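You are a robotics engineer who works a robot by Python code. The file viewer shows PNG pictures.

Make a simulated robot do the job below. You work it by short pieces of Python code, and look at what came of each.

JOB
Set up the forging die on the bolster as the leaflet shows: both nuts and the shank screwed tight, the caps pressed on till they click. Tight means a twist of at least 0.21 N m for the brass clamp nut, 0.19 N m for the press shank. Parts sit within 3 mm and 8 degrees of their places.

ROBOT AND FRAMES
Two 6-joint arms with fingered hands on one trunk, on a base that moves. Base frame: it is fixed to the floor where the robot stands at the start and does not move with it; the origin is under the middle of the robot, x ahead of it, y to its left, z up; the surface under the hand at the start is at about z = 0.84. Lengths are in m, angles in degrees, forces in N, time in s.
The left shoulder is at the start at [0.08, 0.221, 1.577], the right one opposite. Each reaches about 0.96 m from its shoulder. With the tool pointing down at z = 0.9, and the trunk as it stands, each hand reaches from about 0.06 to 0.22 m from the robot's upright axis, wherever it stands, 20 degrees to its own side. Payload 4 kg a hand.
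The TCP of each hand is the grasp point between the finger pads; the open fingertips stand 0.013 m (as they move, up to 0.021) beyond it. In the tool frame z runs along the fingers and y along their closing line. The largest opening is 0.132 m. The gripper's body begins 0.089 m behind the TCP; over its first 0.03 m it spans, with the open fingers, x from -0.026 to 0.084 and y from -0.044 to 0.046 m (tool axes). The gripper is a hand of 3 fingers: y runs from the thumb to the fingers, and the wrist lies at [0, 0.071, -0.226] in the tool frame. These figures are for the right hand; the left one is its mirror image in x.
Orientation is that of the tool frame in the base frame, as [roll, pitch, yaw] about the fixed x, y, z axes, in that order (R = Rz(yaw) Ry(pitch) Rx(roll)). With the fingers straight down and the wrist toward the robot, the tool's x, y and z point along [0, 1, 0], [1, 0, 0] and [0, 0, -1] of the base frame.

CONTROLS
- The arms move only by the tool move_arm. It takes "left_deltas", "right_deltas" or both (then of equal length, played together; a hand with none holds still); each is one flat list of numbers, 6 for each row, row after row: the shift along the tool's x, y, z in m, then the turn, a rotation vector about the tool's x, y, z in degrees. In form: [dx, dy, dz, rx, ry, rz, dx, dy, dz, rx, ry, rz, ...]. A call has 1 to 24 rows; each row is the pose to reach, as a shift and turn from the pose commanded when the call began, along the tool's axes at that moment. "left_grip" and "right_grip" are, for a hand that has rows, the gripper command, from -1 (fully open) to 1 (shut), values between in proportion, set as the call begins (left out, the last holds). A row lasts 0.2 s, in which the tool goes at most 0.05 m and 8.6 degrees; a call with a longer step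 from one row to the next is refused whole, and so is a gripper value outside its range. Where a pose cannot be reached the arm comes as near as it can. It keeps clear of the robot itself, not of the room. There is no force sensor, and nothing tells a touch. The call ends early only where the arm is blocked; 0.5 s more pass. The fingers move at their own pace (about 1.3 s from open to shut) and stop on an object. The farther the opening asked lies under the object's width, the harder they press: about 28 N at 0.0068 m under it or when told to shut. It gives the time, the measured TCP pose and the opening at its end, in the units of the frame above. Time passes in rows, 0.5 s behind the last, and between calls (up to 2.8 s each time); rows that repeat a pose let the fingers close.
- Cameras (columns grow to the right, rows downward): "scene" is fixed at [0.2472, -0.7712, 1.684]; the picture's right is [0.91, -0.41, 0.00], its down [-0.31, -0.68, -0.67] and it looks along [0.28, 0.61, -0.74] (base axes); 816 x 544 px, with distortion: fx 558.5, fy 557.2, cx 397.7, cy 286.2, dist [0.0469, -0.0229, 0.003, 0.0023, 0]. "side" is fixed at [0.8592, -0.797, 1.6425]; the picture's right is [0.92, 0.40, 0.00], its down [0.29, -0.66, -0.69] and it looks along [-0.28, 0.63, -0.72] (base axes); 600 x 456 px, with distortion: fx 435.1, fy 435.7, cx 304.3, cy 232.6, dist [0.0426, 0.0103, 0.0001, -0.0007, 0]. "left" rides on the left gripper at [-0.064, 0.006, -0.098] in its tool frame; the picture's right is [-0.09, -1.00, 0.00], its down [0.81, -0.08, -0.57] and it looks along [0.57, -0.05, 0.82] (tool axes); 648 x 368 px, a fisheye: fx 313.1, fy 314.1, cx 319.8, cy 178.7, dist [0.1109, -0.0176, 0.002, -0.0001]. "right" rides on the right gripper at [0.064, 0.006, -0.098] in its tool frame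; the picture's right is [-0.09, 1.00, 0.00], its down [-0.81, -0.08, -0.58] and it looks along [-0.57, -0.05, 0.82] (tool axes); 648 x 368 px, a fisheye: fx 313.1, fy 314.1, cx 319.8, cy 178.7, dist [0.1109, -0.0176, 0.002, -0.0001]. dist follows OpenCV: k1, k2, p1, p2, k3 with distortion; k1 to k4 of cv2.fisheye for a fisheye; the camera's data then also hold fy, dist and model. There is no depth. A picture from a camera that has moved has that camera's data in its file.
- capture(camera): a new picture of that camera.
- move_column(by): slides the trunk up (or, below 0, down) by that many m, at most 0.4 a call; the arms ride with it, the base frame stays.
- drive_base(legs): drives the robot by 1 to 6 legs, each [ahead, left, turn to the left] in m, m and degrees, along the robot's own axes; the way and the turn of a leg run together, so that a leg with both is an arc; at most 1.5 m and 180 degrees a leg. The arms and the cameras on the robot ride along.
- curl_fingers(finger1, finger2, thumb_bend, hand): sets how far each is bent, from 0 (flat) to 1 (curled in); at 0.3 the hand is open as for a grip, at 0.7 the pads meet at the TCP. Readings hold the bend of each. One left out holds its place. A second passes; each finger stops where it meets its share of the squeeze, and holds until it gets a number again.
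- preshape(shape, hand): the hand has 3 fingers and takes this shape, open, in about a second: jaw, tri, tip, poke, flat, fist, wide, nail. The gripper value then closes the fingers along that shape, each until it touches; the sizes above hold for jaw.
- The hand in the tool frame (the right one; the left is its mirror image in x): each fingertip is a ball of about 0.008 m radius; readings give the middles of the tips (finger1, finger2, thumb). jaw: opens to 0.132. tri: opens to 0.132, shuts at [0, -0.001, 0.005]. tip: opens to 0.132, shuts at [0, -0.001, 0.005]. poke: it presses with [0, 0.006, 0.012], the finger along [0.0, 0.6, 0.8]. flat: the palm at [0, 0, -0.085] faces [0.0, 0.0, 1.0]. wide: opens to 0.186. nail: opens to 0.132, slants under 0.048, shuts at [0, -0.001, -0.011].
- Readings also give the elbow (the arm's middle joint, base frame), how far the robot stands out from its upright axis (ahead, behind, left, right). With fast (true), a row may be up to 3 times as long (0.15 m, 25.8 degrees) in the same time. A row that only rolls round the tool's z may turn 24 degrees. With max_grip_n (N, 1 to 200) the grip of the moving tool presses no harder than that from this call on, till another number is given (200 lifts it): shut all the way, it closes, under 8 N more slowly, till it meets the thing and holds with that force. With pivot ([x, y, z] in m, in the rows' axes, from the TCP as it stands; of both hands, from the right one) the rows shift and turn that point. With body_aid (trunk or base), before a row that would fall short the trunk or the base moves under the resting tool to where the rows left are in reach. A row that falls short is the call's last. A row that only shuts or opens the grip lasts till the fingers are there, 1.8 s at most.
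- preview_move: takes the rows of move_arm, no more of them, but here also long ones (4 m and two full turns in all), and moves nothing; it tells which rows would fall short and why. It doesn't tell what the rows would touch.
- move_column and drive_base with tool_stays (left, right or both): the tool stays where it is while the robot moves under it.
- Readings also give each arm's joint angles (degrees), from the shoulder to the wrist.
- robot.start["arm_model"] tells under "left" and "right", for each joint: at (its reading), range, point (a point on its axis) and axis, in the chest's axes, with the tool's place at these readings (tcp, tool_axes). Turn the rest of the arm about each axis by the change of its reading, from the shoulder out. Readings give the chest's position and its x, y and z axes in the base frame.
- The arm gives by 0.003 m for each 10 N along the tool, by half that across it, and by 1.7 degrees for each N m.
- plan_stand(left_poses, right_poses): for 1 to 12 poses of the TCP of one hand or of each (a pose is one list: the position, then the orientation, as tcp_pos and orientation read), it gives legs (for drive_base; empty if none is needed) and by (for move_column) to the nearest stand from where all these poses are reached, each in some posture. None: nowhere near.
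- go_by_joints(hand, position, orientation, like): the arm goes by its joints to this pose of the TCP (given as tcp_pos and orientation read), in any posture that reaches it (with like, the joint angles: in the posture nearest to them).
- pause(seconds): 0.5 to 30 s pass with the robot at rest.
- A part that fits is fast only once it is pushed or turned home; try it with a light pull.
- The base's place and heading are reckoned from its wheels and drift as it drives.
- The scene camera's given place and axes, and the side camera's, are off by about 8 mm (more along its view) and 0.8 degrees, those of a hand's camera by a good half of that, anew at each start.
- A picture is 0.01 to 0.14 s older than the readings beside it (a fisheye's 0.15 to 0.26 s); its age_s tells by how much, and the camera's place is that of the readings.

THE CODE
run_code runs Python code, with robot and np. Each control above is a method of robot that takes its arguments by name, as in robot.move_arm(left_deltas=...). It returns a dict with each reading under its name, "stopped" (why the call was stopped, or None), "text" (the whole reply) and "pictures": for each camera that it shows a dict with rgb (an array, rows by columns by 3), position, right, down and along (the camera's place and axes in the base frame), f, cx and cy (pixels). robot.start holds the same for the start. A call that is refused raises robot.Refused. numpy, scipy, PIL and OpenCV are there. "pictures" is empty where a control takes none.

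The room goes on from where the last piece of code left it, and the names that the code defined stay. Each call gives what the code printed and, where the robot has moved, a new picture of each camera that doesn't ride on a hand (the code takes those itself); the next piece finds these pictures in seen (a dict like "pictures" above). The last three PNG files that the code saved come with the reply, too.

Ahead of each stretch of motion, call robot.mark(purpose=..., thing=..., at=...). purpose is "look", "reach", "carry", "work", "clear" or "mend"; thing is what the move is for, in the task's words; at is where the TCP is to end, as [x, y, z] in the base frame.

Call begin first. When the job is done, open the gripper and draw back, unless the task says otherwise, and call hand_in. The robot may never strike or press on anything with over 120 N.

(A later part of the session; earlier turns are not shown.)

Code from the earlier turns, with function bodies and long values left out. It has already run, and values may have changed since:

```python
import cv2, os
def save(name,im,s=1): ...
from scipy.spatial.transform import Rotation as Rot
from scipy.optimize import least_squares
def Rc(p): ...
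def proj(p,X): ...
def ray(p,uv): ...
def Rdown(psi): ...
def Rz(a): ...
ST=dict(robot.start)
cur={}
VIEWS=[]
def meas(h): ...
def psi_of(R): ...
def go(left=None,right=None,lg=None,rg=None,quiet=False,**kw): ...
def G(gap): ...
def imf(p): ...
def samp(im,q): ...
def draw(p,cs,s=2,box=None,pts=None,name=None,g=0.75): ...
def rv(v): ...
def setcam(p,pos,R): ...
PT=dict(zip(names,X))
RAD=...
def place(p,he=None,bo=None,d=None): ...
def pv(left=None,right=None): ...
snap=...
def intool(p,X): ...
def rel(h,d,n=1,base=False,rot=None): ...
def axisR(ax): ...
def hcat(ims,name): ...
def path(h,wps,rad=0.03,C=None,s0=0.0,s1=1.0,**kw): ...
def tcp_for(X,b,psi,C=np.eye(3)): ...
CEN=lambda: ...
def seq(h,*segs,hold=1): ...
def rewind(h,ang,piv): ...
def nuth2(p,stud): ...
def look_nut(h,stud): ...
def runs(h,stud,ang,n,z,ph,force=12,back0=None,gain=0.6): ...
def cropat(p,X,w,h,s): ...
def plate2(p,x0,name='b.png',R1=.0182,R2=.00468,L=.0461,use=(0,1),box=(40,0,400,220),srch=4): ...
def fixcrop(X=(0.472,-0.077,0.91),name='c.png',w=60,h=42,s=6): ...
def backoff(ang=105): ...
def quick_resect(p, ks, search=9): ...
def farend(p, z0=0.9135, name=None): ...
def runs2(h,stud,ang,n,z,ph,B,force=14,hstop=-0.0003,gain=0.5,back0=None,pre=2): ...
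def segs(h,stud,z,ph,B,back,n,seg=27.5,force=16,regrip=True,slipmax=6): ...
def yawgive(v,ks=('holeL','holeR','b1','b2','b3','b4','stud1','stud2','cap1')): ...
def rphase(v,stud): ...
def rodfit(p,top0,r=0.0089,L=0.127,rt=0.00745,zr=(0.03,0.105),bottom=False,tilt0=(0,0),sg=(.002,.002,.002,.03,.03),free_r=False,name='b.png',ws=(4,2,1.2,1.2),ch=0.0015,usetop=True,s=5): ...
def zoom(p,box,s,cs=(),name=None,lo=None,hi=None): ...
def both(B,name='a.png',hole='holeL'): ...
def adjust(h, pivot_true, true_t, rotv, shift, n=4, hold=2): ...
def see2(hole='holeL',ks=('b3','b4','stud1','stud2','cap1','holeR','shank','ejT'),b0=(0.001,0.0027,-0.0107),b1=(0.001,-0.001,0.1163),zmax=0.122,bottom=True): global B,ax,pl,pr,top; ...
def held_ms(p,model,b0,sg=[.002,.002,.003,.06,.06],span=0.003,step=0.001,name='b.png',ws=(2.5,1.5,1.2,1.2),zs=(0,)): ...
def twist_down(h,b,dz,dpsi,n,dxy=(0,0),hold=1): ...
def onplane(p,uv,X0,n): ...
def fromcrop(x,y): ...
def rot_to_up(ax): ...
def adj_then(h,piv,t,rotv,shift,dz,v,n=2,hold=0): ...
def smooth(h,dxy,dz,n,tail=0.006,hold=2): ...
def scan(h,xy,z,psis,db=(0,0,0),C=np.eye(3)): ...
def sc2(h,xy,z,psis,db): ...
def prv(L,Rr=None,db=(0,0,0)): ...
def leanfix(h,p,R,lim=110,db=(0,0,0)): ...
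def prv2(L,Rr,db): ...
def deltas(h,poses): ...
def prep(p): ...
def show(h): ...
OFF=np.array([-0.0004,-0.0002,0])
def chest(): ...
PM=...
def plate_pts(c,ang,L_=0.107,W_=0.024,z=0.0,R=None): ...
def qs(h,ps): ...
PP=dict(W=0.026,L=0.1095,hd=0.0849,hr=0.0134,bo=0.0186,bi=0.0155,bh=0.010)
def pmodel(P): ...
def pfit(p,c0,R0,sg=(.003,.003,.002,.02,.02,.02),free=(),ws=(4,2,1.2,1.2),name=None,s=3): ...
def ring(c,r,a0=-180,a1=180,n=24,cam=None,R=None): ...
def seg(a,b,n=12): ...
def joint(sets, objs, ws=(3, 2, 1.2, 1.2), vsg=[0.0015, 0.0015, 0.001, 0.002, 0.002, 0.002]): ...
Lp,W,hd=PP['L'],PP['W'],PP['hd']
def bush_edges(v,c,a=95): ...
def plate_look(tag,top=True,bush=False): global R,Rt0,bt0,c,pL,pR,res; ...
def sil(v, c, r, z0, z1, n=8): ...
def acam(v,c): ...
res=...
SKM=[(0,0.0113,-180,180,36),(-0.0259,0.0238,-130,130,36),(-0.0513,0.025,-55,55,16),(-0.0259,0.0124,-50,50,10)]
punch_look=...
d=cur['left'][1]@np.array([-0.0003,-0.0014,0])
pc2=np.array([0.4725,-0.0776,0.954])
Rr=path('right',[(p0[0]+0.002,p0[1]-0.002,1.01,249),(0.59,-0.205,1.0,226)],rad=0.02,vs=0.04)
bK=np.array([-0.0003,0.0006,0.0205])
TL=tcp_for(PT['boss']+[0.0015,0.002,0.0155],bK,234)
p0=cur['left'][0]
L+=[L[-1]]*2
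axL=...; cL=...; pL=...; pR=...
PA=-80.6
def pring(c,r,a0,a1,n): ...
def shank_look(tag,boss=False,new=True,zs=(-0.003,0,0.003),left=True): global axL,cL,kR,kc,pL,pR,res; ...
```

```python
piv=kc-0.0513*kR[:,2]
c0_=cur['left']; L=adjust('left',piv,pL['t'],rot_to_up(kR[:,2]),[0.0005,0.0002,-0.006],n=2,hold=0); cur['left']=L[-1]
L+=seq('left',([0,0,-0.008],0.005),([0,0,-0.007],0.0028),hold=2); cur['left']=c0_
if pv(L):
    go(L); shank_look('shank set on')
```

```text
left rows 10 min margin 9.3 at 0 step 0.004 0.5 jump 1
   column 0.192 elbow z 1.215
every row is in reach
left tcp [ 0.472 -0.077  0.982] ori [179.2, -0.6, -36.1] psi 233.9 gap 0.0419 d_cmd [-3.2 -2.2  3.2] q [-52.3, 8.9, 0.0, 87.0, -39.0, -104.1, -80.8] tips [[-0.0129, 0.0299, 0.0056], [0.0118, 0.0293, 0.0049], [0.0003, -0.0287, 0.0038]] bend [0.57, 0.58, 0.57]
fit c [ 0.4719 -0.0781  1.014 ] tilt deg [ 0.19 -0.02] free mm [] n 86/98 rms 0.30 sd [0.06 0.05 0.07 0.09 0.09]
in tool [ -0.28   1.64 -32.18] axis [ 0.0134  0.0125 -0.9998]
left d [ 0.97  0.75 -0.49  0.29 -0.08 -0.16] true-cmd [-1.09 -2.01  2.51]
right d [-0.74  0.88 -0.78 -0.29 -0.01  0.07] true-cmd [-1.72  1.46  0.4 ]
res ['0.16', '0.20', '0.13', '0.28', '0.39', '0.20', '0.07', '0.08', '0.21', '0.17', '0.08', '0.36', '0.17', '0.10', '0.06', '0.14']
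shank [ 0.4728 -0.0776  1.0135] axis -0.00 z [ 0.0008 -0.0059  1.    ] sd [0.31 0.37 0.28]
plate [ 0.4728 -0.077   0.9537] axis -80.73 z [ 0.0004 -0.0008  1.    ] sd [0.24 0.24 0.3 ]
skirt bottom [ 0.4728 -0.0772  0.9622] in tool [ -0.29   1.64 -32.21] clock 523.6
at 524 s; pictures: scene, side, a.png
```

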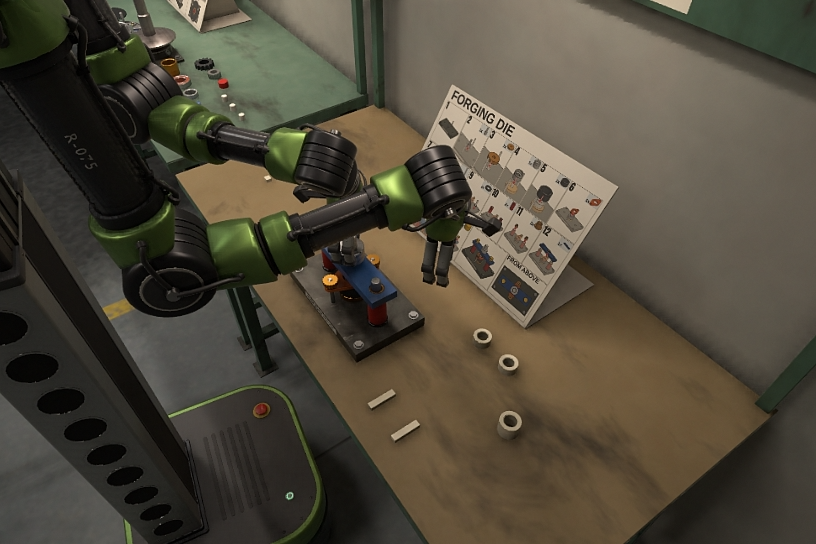

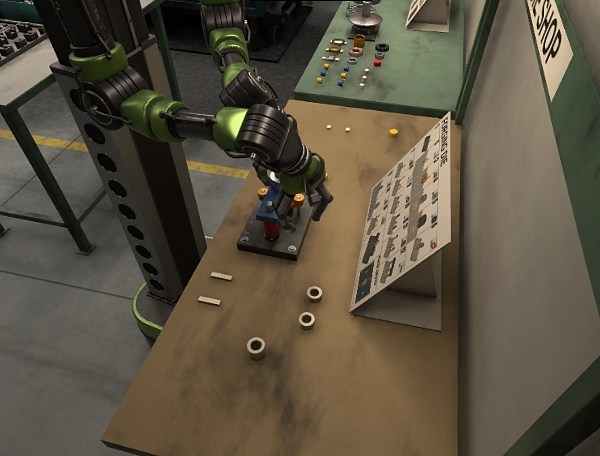

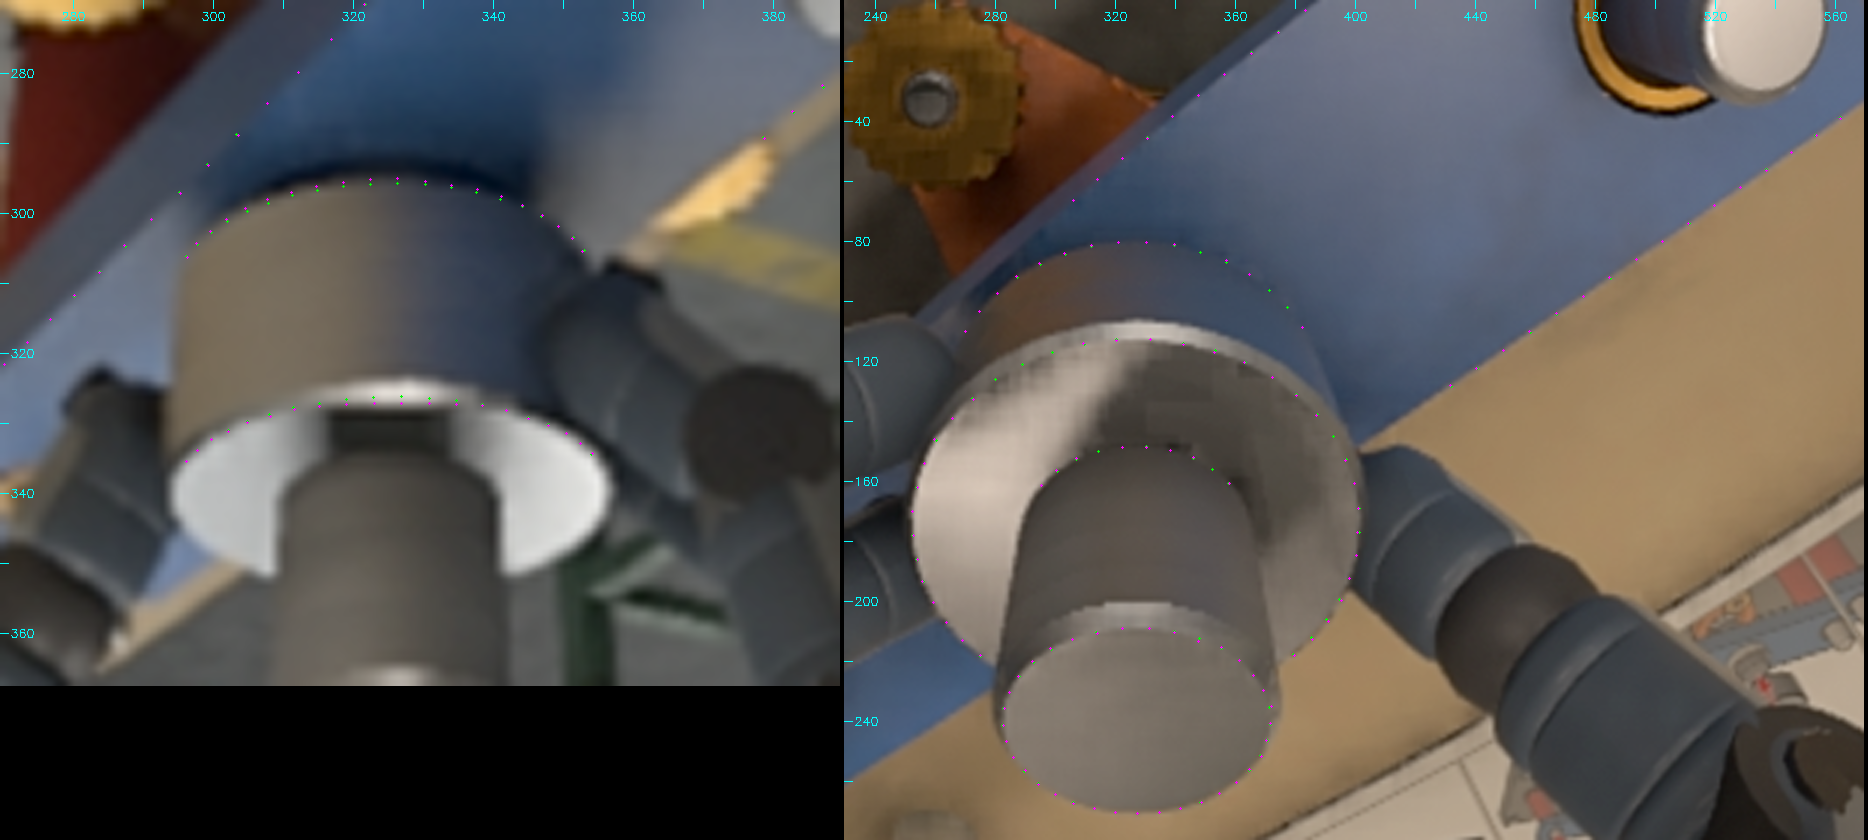

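```python
bK=intool(pL,kc-0.04*kR[:,2]); print(bK)
L=twist_down('left',bK,0.0003,-86,13,hold=1)
c0_=cur['left']
def rows_ok(h,ps):
    ps=[cur[h]]+list(ps); return max(np.degrees(Rot.from_matrix(a[1].T@b[1]).magnitude()) for a,b in zip(ps,ps[1:]))
n=13
while rows_ok('left',L)>8.5: n+=1; L=twist_down('left',bK,0.0003,-86,n,hold=1)
print(n)
if pv(L):
    robot.mark(purpose='work',thing='the press shank',at=[0.4725,-0.0776,0.975])
    go(L)
    shank_look('stroke1',left=False); draw(pL,[(PT[k],RAD[k]) for k in ['topL','topR','b1','b2','b3','b4','stud1','stud2']]+[plate_pts(pc2,99.4,Lp,W)],s=2,name='b.png')
```

```text
[-0.0008  0.0011  0.0078]
14
left rows 15 min margin 6.9 at 13 step 0.000 8.3 jump 9
   column 0.173 elbow z 1.200
every row is in reach
left tcp [ 0.4724 -0.0788  0.9819] ori [179.5, -0.4, -122.3] psi 147.7 gap 0.0423 d_cmd [-2.1 -2.2  2.8] q [-45.7, -3.1, 0.0, 100.9, -9.6, -59.2, -164.4] tips [[-0.0123, 0.0294, 0.0047], [0.0122, 0.0287, 0.005], [0.0003, -0.0287, 0.0038]] bend [0.57, 0.58, 0.57]
fit c [ 0.4716 -0.0789  1.0143] tilt deg [-0.03 -0.18] free mm [] n 75/98 rms 0.29 sd [0.05 0.06 0.08 0.1  0.09]
in tool [ -0.37   0.97 -32.11] axis [ 0.0105  0.0071 -0.9999]
left d [ 3.12 -0.57  0.37 -0.04 -0.01 -0.  ] true-cmd [ 0.51 -3.72  3.49]
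right d [-0.54  0.59 -1.01 -0.21 -0.01  0.05] true-cmd [-1.06  1.43  0.16]
res ['0.15', '0.19', '0.22', '0.21', '0.24', '0.27', '0.08', '0.07', '0.30', '0.13', '0.13', '0.44']
shank [ 0.4747 -0.0794  1.0147] axis 0.00 z [-0.    -0.001  1.   ] sd [0.69 0.75 0.65]
plate [ 0.4729 -0.0773  0.9539] axis -80.73 z [-0.0005 -0.0004  1.    ] sd [0.26 0.3  0.22]
skirt bottom [ 0.4747 -0.0793  0.9634] in tool [ -0.4    0.97 -32.14] clock 526.8
at 527 s; pictures: scene, side, a.png, b.png
```

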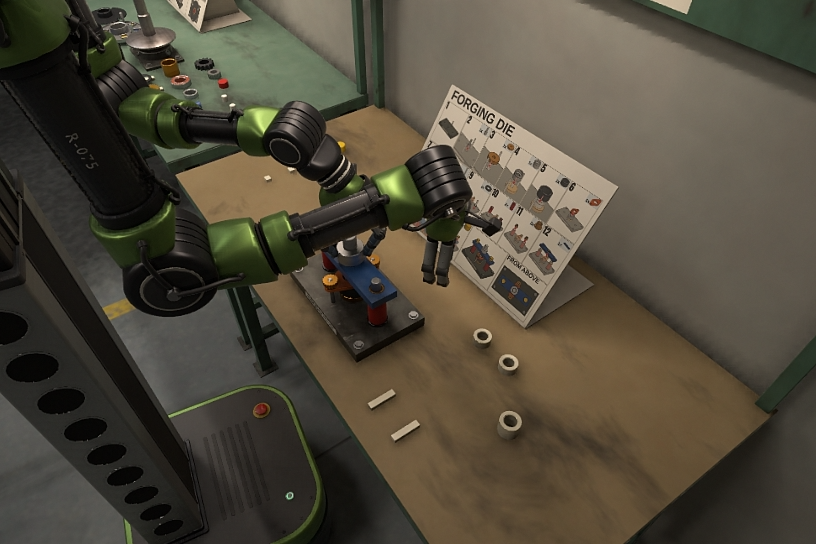

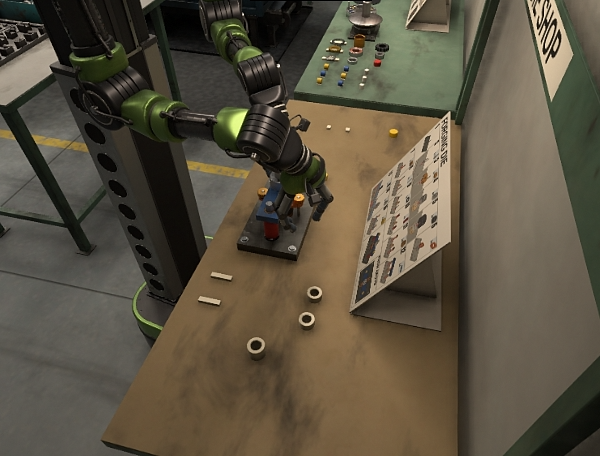

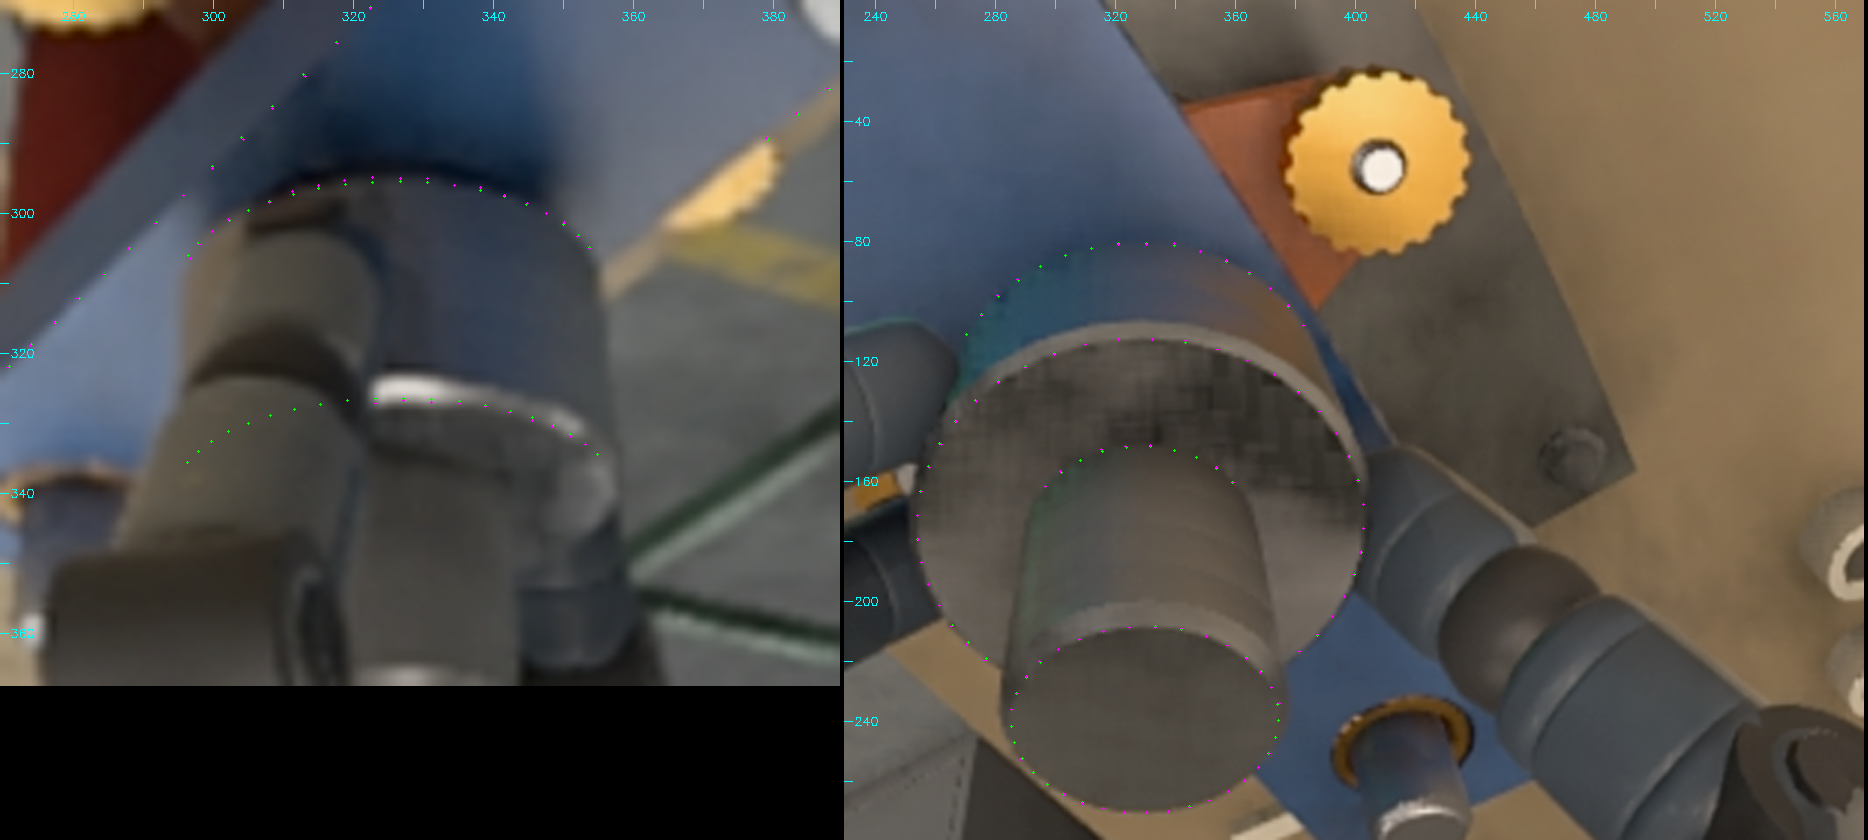

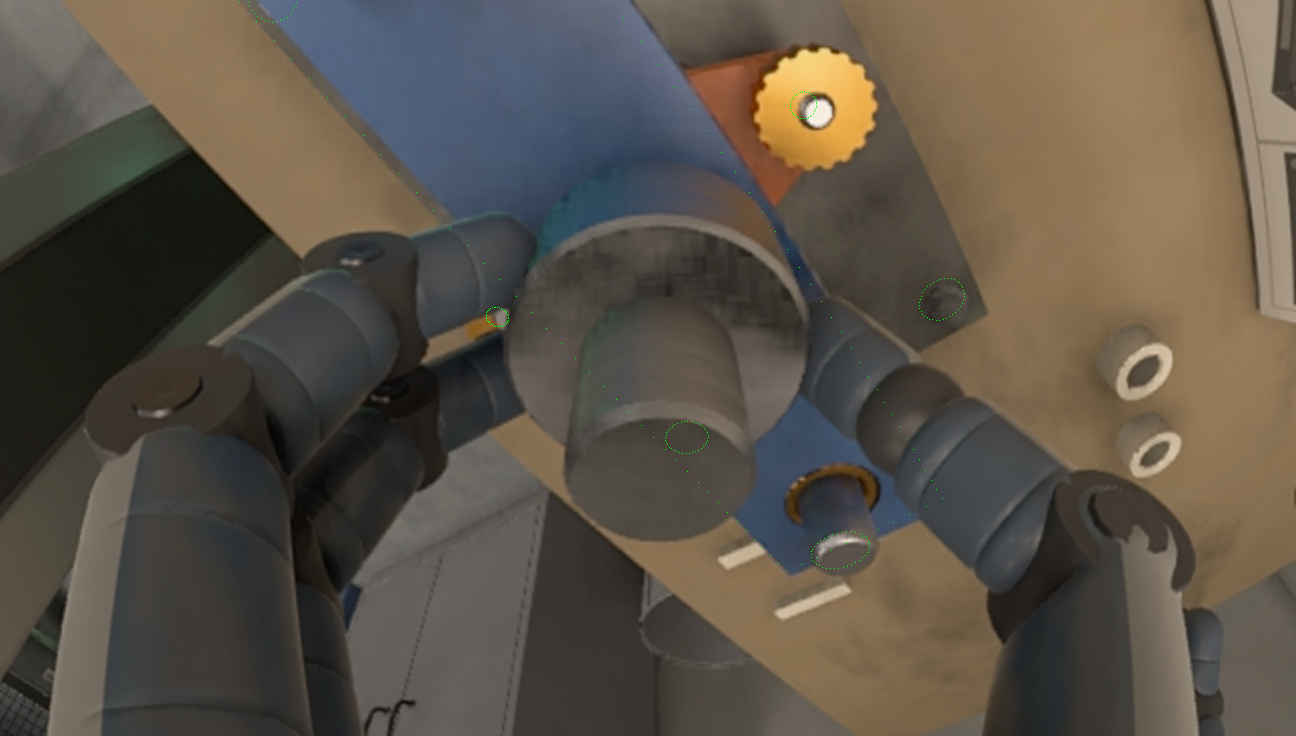

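```python
def edge_row(v,cols,r0,r1):
    im=imf(v); out=[]
    for x in cols:
        ys=np.arange(r0,r1,0.05); Q=np.c_[0*ys+x,ys]; g=np.linalg.norm(samp(im,Q+[0,0.7])-samp(im,Q-[0,0.7]),axis=-1); w=np.maximum(g-0.7*g.max(),0); out.append((w*ys).sum()/w.sum())
    return np.array(out)
vs_=[v for v in VIEWS if v.get('h')=='right' and v['tag'] in('shank set on','stroke1')]
for v in vs_:
    print(v['tag'],'skirt',edge_row(v,range(324,338,2),291,300).mean().round(2),'top',edge_row(v,range(324,332,2),326,331).mean().round(2),'nut',edge_row(v,range(276,284,2),270,280).mean().round(2), 'plate',edge_row(v,range(290,298,2),292,306).mean().round(2))
a=zoom(vs_[0],(40,0,160,125),6); b=zoom(vs_[0],(20,150,130,260),6)
v=[v for v in VIEWS if v['tag']=='shank set on' and v['h']=='left'][0]
c_=zoom(v,(350,240,460,340),6)
hcat([np.rot90(a,-1).copy(),np.rot90(b,-1).copy(),np.rot90(c_,2).copy()],'a.png')
```

```text
shank set on skirt 295.5 top 327.29 nut 272.79 plate 300.26
stroke1 skirt 295.27 top 326.86 nut 272.87 plate 300.38
at 527 s; pictures: none, as the robot has not moved
```

View /workdir/runs/start0/a.png

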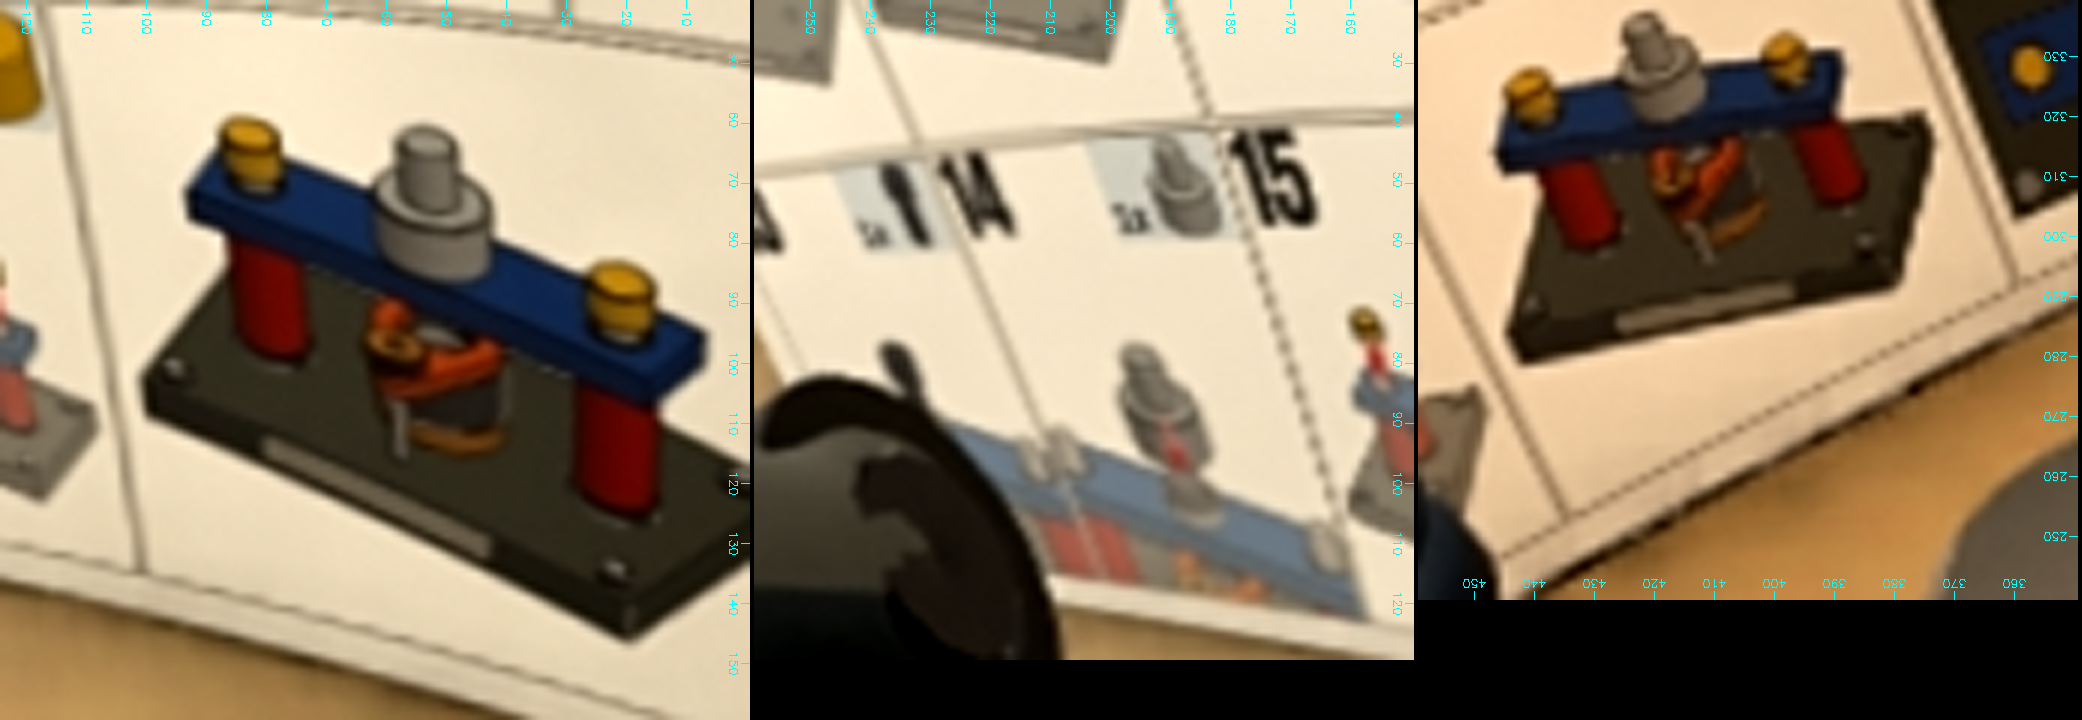

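```python
AX=np.array([0.4741,-0.0752]); KP=np.array([-0.0004,0.0007,0]); KZ=[0.9795]
def kpose(psi,z): R=Rdown(psi); return (np.r_[AX,z]-R@KP,R)
HI,LO=243,146
def k_rewind(hi=None):
    hi=hi or HI; ps0=psi_of(cur['left'][1]); n=int(np.ceil((hi-ps0)/22))
    L=[kpose(ps0,KZ[0])]*2+[kpose(ps0+(hi-ps0)*(i+1)/n,KZ[0]) for i in range(n)]
    return go(L,lg=G(0.058),quiet=True)
def k_turn(to,force,pre=3,step=14,dz=0.0004,hold=1):
    ps0=psi_of(cur['left'][1]); n=int(np.ceil(abs(ps0-to)/step)); z0=KZ[0]; KZ[0]-=dz
    L=[kpose(ps0,z0)]*pre+[kpose(ps0+(to-ps0)*(i+1)/n,z0-dz*(i+1)/n) for i in range(n)]; L+=[L[-1]]*hold
    return go(L,lg=1,max_grip_n=force,quiet=True) if pre else go(L,max_grip_n=force,quiet=True)
KH=[]
def k_meas(tag):
    global pL,pR
    pR=snap('right',tag,8); pL=snap('left',tag,4)
    s0,t0=(KH[-1][0],KH[-1][1]) if KH else (295.3,326.9)
    s=edge_row(pR,range(326,340,2),s0-3,s0+2.5).mean(); t=edge_row(pR,range(325,333,2),t0-2.2,t0+2.5).mean(); n=edge_row(pR,range(276,284,2),270,280).mean(); pl=edge_row(pR,range(286,294,2),296,311).mean()
    KH.append((s,t)); p,R=meas('left'); tp=np.array(ST['left_fingertips'])
    print(tag,'skirt %.2f top %.2f (nut %.2f plate %.2f)'%(s,t,n,pl),'yaw give %.2f'%((psi_of(R)-psi_of(cur['left'][1])+180)%360-180),'d_cmd',np.round((p+OFF-cur['left'][0])*1000,1),'tips',np.round(tp[:,:2]*1000,1).tolist(),'t',ST['clock'])
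k_meas('s1')
pv([kpose(a,KZ[0]) for a in (148,170,190,210,230,HI,200,LO)])
for i in (2,3):
    r=k_rewind(); 
    if r['stopped'] or 'short' in r['text']: print(r['text']); break
    r=k_turn(LO,14)
    if r['stopped'] or 'short' in r['text']: print(r['text']); break
    k_meas('s%d'%i)
cL,axL,xL=held_ms(pL,SKM,[-0.0004,0.001,-0.033],name='b.png',zs=(-0.002,0,0.002),span=0.002)
zoom(pR,(270,270,390,368),7,name='a.png');
```

```text
s1 skirt 295.42 top 326.80 (nut 272.86 plate 304.06) yaw give -0.30 d_cmd [-2.1 -2.2  2.8] tips [[-12.3, 29.4], [12.2, 28.7], [0.3, -28.7]] t 526.8
left rows 8 min margin 4.6 at 7 step 0.001 54.0 jump 59
   column 0.172 elbow z 1.201
every row is in reach
s2 skirt 295.47 top 326.73 (nut 273.25 plate 304.58) yaw give -0.20 d_cmd [-1.6 -2.1  1.8] tips [[-11.8, 29.2], [12.4, 28.1], [0.1, -29.8]] t 532.4
s3 skirt 294.84 top 325.94 (nut 273.08 plate 304.47) yaw give -0.20 d_cmd [-1.8 -3.3  0.8] tips [[-11.5, 29.3], [11.8, 28.9], [0.3, -30.0]] t 539.3
fit c [ 0.4717 -0.0785  1.0123] tilt deg [-0.12 -0.23] free mm [] n 75/98 rms 0.30 sd [0.05 0.06 0.08 0.09 0.09]
in tool [  0.09   0.72 -32.63] axis [ 0.0057 -0.0034 -1.    ]
at 539 s; pictures: scene, side, b.png, a.png
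```

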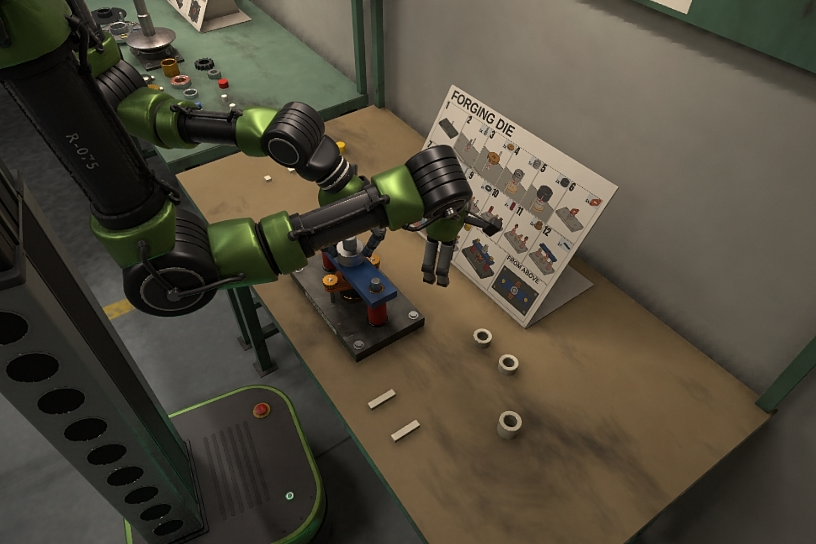

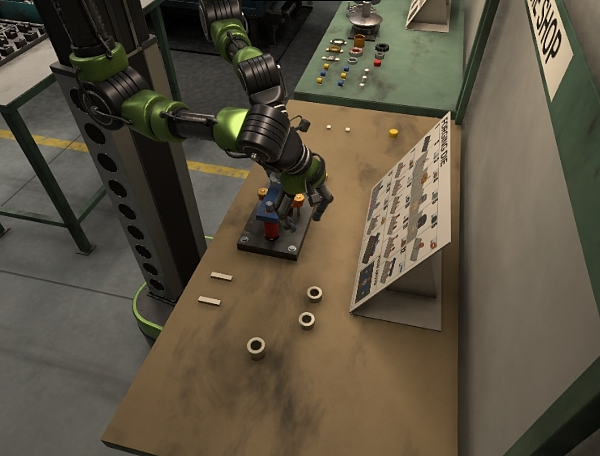

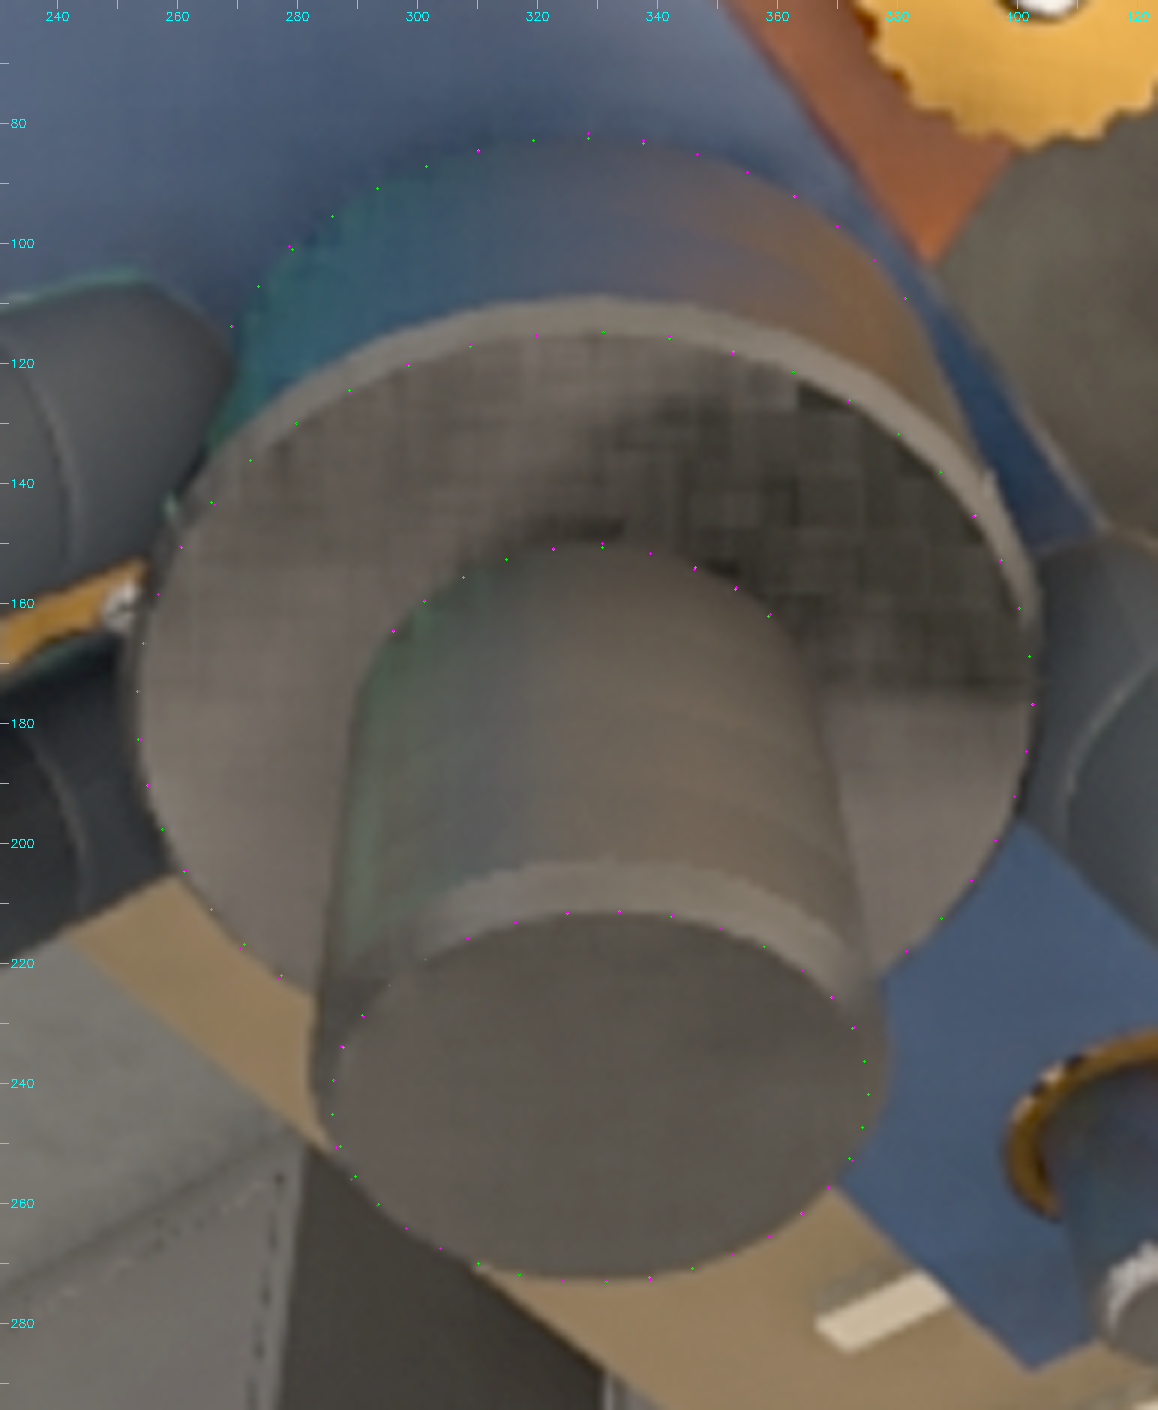

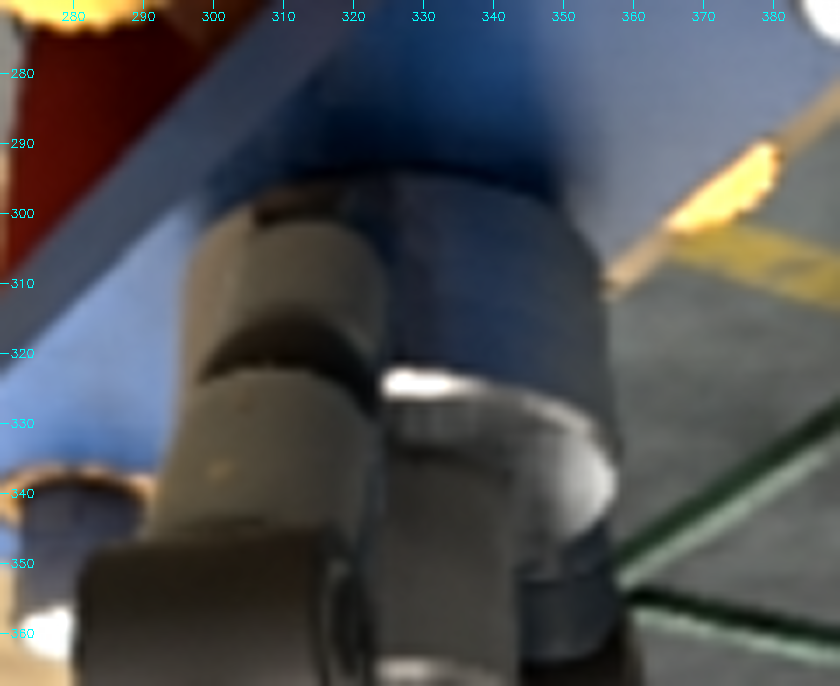

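```python
KH=[]; KREL=[]
def k_meas(tag):
    global pL,pR
    pR=snap('right',tag,4)
    s0,t0=(KH[-1][0],KH[-1][1]) if KH else (294.8,325.9)
    s=edge_row(pR,range(326,340,2),s0-3,s0+2.5).mean(); t=edge_row(pR,range(326,334,2),t0-2.2,t0+2.5).mean(); n=edge_row(pR,range(276,284,2),270,280).mean()
    KH.append((s,t)); KREL.append(t-n); p,R=meas('left'); tp=np.array(ST['left_fingertips']); yg=(psi_of(R)-psi_of(cur['left'][1])+180)%360-180
    print(tag,'skirt %.2f top %.2f'%(s-n,t-n),'yaw give %.2f'%yg,'d_cmd',np.round((p+OFF-cur['left'][0])*1000,1),'tips',np.round(tp[:,:2]*1000,1).tolist(),'t',ST['clock'])
    return yg,tp[0,1]-tp[1,1]
k_meas('s3'); NS=3
def k_run(m):
    global NS
    for i in range(m):
        r=k_rewind()
        if r['stopped'] or 'short' in r['text']: print(r['text']); break
        r=k_turn(LO,14,dz=0.00045); NS+=1
        if r['stopped'] or 'short' in r['text']: print(r['text']); break
        yg,asym=k_meas('s%d'%NS)
        if yg>0.12 or abs(asym)>2.8 or KREL[-2]-KREL[-1]<0.22: print('seat?'); break
k_run(5)
pL=snap('left','k',4); cL,axL,xL=held_ms(pL,SKM,[-0.0004,0.001,-0.033],name=None,zs=(-0.002,0,0.002),span=0.002)
hcat([zoom(pR,(270,270,390,368),6),draw(pL,[],s=2,box=(150,0,500,300))],'a.png')
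```

```text
s3 skirt 21.77 top 52.82 yaw give -0.20 d_cmd [-1.8 -3.3  0.8] tips [[-11.5, 29.3], [11.8, 28.9], [0.3, -30.0]] t 539.3
s4 skirt 21.26 top 52.03 yaw give -0.30 d_cmd [-2.8 -1.4  0.4] tips [[-12.4, 28.1], [12.7, 29.1], [0.5, -29.7]] t 545.7
s5 skirt 20.82 top 51.61 yaw give -0.10 d_cmd [-2.3 -2.   2.1] tips [[-12.2, 27.5], [11.9, 27.8], [-0.1, -30.2]] t 552.0
s6 skirt 20.14 top 51.02 yaw give -0.10 d_cmd [-2.2 -2.5  1.4] tips [[-11.9, 28.9], [11.7, 27.4], [0.9, -30.0]] t 558.4
s7 skirt 19.56 top 50.17 yaw give -0.20 d_cmd [-1.6 -1.9  0.3] tips [[-12.3, 28.2], [12.5, 28.6], [0.3, -30.0]] t 564.9
s8 skirt 18.63 top 49.56 yaw give -0.30 d_cmd [-2.1 -2.1  1.1] tips [[-12.8, 28.5], [12.2, 29.5], [-0.3, -30.0]] t 571.3
fit c [ 0.4722 -0.0779  1.0104] tilt deg [ 0.09 -0.34] free mm [] n 78/98 rms 0.32 sd [0.05 0.07 0.08 0.09 0.1 ]
in tool [  0.07   0.37 -32.97] axis [ 0.0039 -0.0057 -1.    ]
at 571 s; pictures: scene, side, a.png
```

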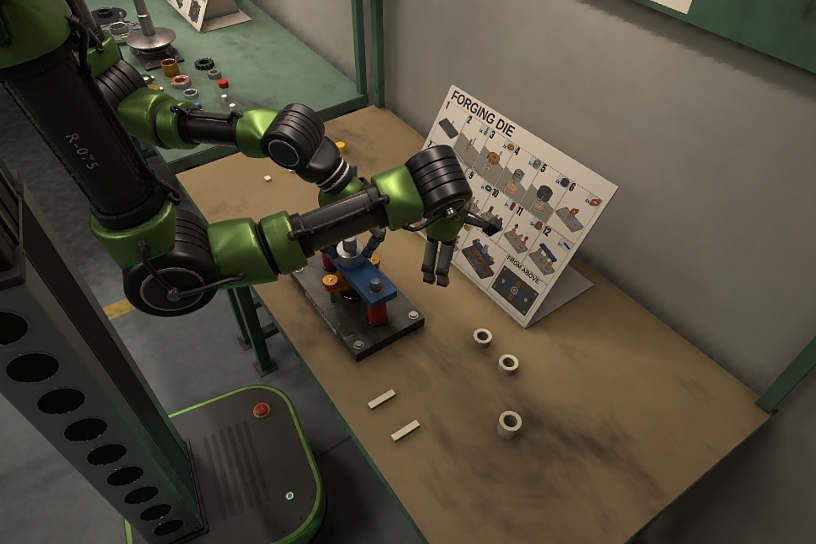

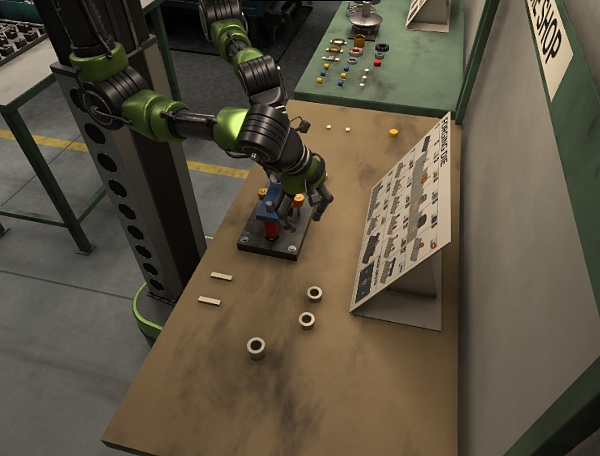

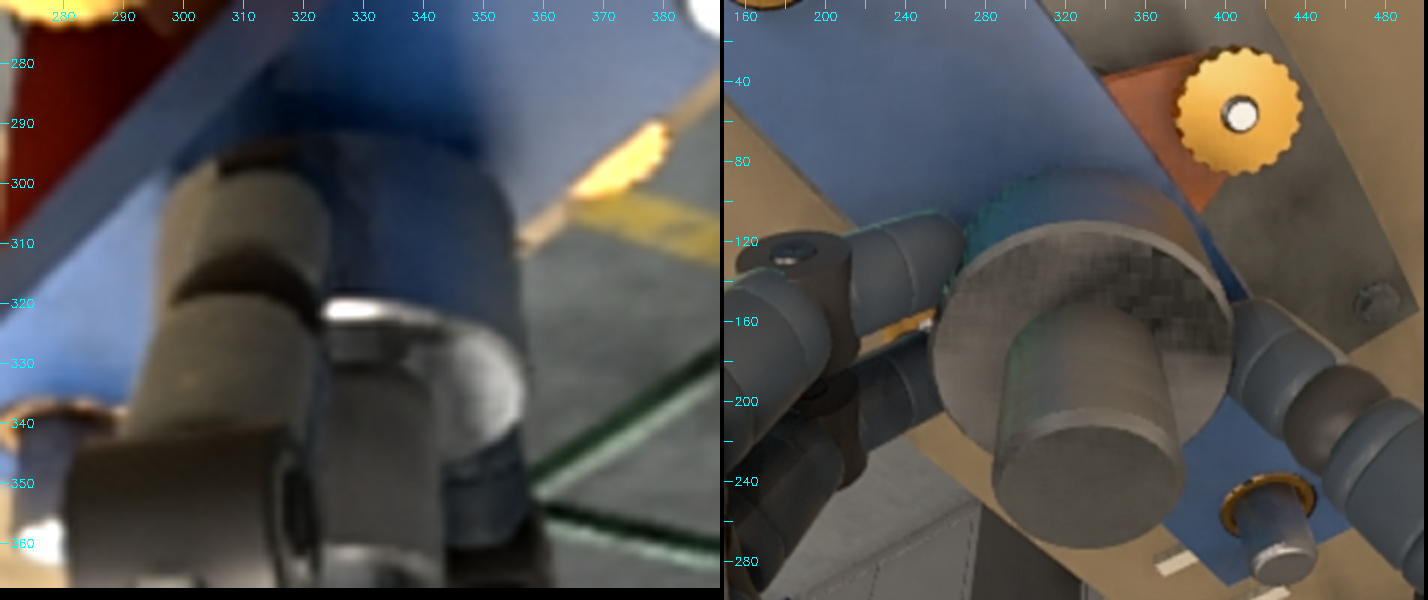

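```python
k_run(7)
pL=snap('left','k',4); cL,axL,xL=held_ms(pL,SKM,[-0.0004,0.001,-0.033],name=None,zs=(-0.002,0,0.002),span=0.003)
hcat([zoom(pR,(270,270,390,368),6),draw(pL,[],s=2,box=(150,0,500,300))],'a.png')
```

```text
s9 skirt 17.93 top 48.96 yaw give -0.20 d_cmd [-2.7 -2.   1.2] tips [[-11.8, 28.1], [12.7, 29.1], [0.7, -30.9]] t 577.7
s10 skirt 17.30 top 48.38 yaw give 0.00 d_cmd [-2.5 -1.   2.1] tips [[-12.4, 27.9], [12.1, 28.6], [-0.3, -28.8]] t 584.0
s11 skirt 16.92 top 47.48 yaw give 0.10 d_cmd [-3.3 -1.6  1. ] tips [[-12.4, 28.0], [12.4, 28.1], [-0.5, -30.1]] t 590.3
s12 skirt 16.61 top 46.92 yaw give -0.20 d_cmd [-2.1 -1.2  1.6] tips [[-12.1, 27.8], [12.2, 29.6], [-0.3, -29.9]] t 596.6
s13 skirt 16.47 top 46.55 yaw give -0.40 d_cmd [-0.5 -0.9  0.7] tips [[-12.0, 27.9], [12.2, 29.7], [0.1, -29.4]] t 603.0
s14 skirt 15.87 top 45.84 yaw give -0.50 d_cmd [-3.  -1.2  1.3] tips [[-11.8, 27.7], [12.3, 28.6], [-0.3, -30.2]] t 609.3
s15 skirt 15.42 top 45.56 yaw give 0.20 d_cmd [-3.5 -1.8  2.4] tips [[-12.1, 29.4], [12.5, 27.7], [-0.7, -30.2]] t 615.8
seat?
fit c [ 0.4711 -0.0778  1.0072] tilt deg [ 0.01 -0.61] free mm [] n 82/98 rms 0.29 sd [0.05 0.07 0.08 0.1  0.1 ]
in tool [ -0.29   0.06 -31.42] axis [ 0.007  -0.0088 -0.9999]
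at 616 s; pictures: scene, side, a.png
```

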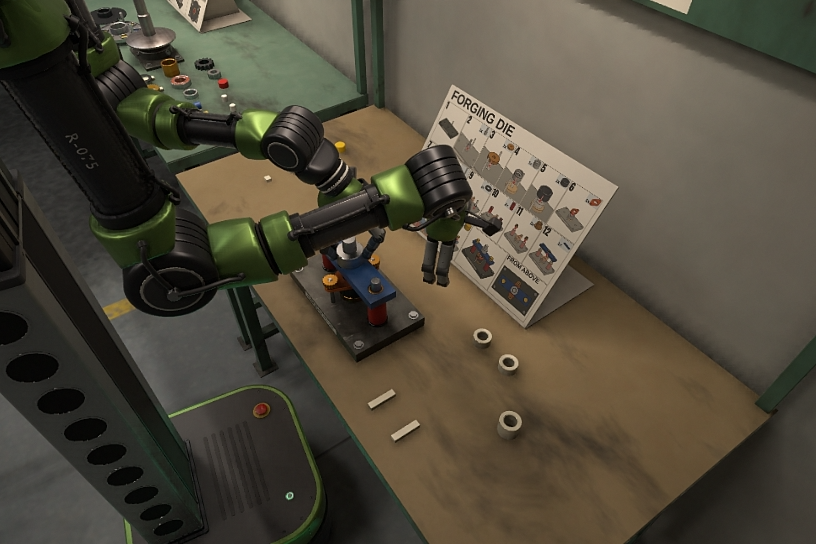

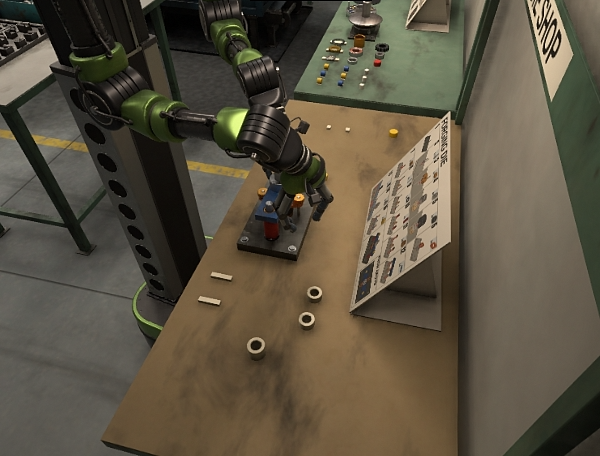

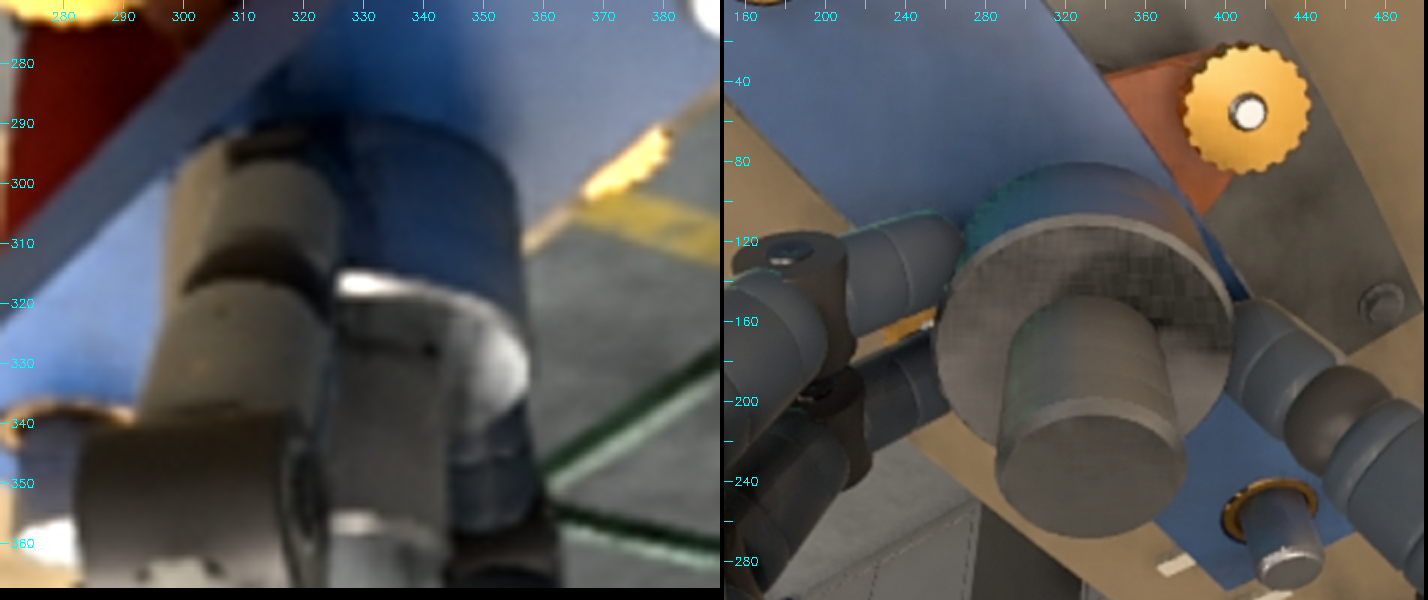

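```python
def rotdiff(v0,v1,show_=None):
    g=lambda v:np.clip(v['f32'].mean(2)*2.0,0,255).astype(np.uint8)
    a,b=g(v0),g(v1); pts=cv2.goodFeaturesToTrack(a,500,0.004,6,blockSize=5)
    q,st,er=cv2.calcOpticalFlowPyrLK(a,b,pts,None,winSize=(15,15),maxLevel=2); pts=pts[st[:,0]>0,0]; q=q[st[:,0]>0,0]
    d0=np.array([ray(v0,p) for p in pts]); d0=d0.reshape(len(pts),-1)[:,-3:]; d0/=np.linalg.norm(d0,axis=1)[:,None]
    P0=v0['position']; s=(0.841-P0[2])/np.minimum(d0[:,2],-1e-3); X=P0+d0*s[:,None]
    far=X[:,0]<0.33; s2=np.where(far,np.minimum((0-P0[2])/np.minimum(d0[:,2],-1e-3),1.6),s); X=P0+d0*s2[:,None]
    u=(X[:,:2]-CEN()[:2])@Rz(9.4)[:2,:2]; onb=(np.abs(u[:,0])<0.13)&(np.abs(u[:,1])<0.26)&~far
    keep=~onb&(np.linalg.norm(q-pts,axis=1)>-1)&~((pts[:,1]>100)&(pts[:,0]<275)&(pts[:,0]>10)&(pts[:,1]>100+(130-pts[:,0]).clip(0)*0.6))&~((pts[:,0]>395)&(pts[:,0]<610)&(pts[:,1]>140+(pts[:,0]-430).clip(0)*0.62))&~((np.abs(pts[:,0]-330)<85)&(pts[:,1]<280))&(X[:,0]<0.72)
    X,q_=X[keep],q[keep]; w=dict(v0)
    def f(x):
        setcam(w,P0+x[:3],rv(x[3:])@Rc(v0)); return np.r_[((proj(w,X)-q_)/0.3).ravel(),x/[.002,.002,.002,.01,.01,.02]]
    s_=least_squares(f,np.zeros(6),x_scale=.001,loss='cauchy'); r=np.abs(f(s_.x)[:-6]).reshape(-1,2).max(1); sd=np.sqrt(np.diag(np.linalg.pinv(s_.jac.T@s_.jac)))
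    print('n',(r<2).sum(),'/',len(r),'far',(far[keep]&(r<2)).sum(),'shift mm',np.round(s_.x[:3]*1000,2),'rot deg',np.round(np.degrees(s_.x[3:]),2),'sd yaw %.2f'%np.degrees(sd[5]))
    if show_: draw(v1,[],s=2,pts=q_[r<2],name=show_)
    return np.degrees(s_.x[5])
vk=[v for v in VIEWS if v.get('h')=='left' and v['tag'] in('s2','s3','k')]
print([v['tag'] for v in vk])
rotdiff(vk[0],vk[1]); rotdiff(vk[1],vk[2]); rotdiff(vk[2],vk[3],'a.png'); rotdiff(vk[1],vk[3])
```

```text
['s2', 's3', 'k', 'k']
n 43 / 59 far 9 shift mm [ 0.4   0.35 -0.19] rot deg [ 0.12 -0.02 -0.04] sd yaw 0.03
n 31 / 57 far 8 shift mm [ 0.64 -0.34 -4.65] rot deg [-0.03 -0.16  0.49] sd yaw 0.04
n 30 / 59 far 7 shift mm [-0.18 -0.12 -3.44] rot deg [-0.28  0.07 -0.1 ] sd yaw 0.03
n 27 / 57 far 4 shift mm [ 0.32 -0.49 -8.65] rot deg [-0.36 -0.14  0.38] sd yaw 0.05
at 616 s; pictures: a.png
```

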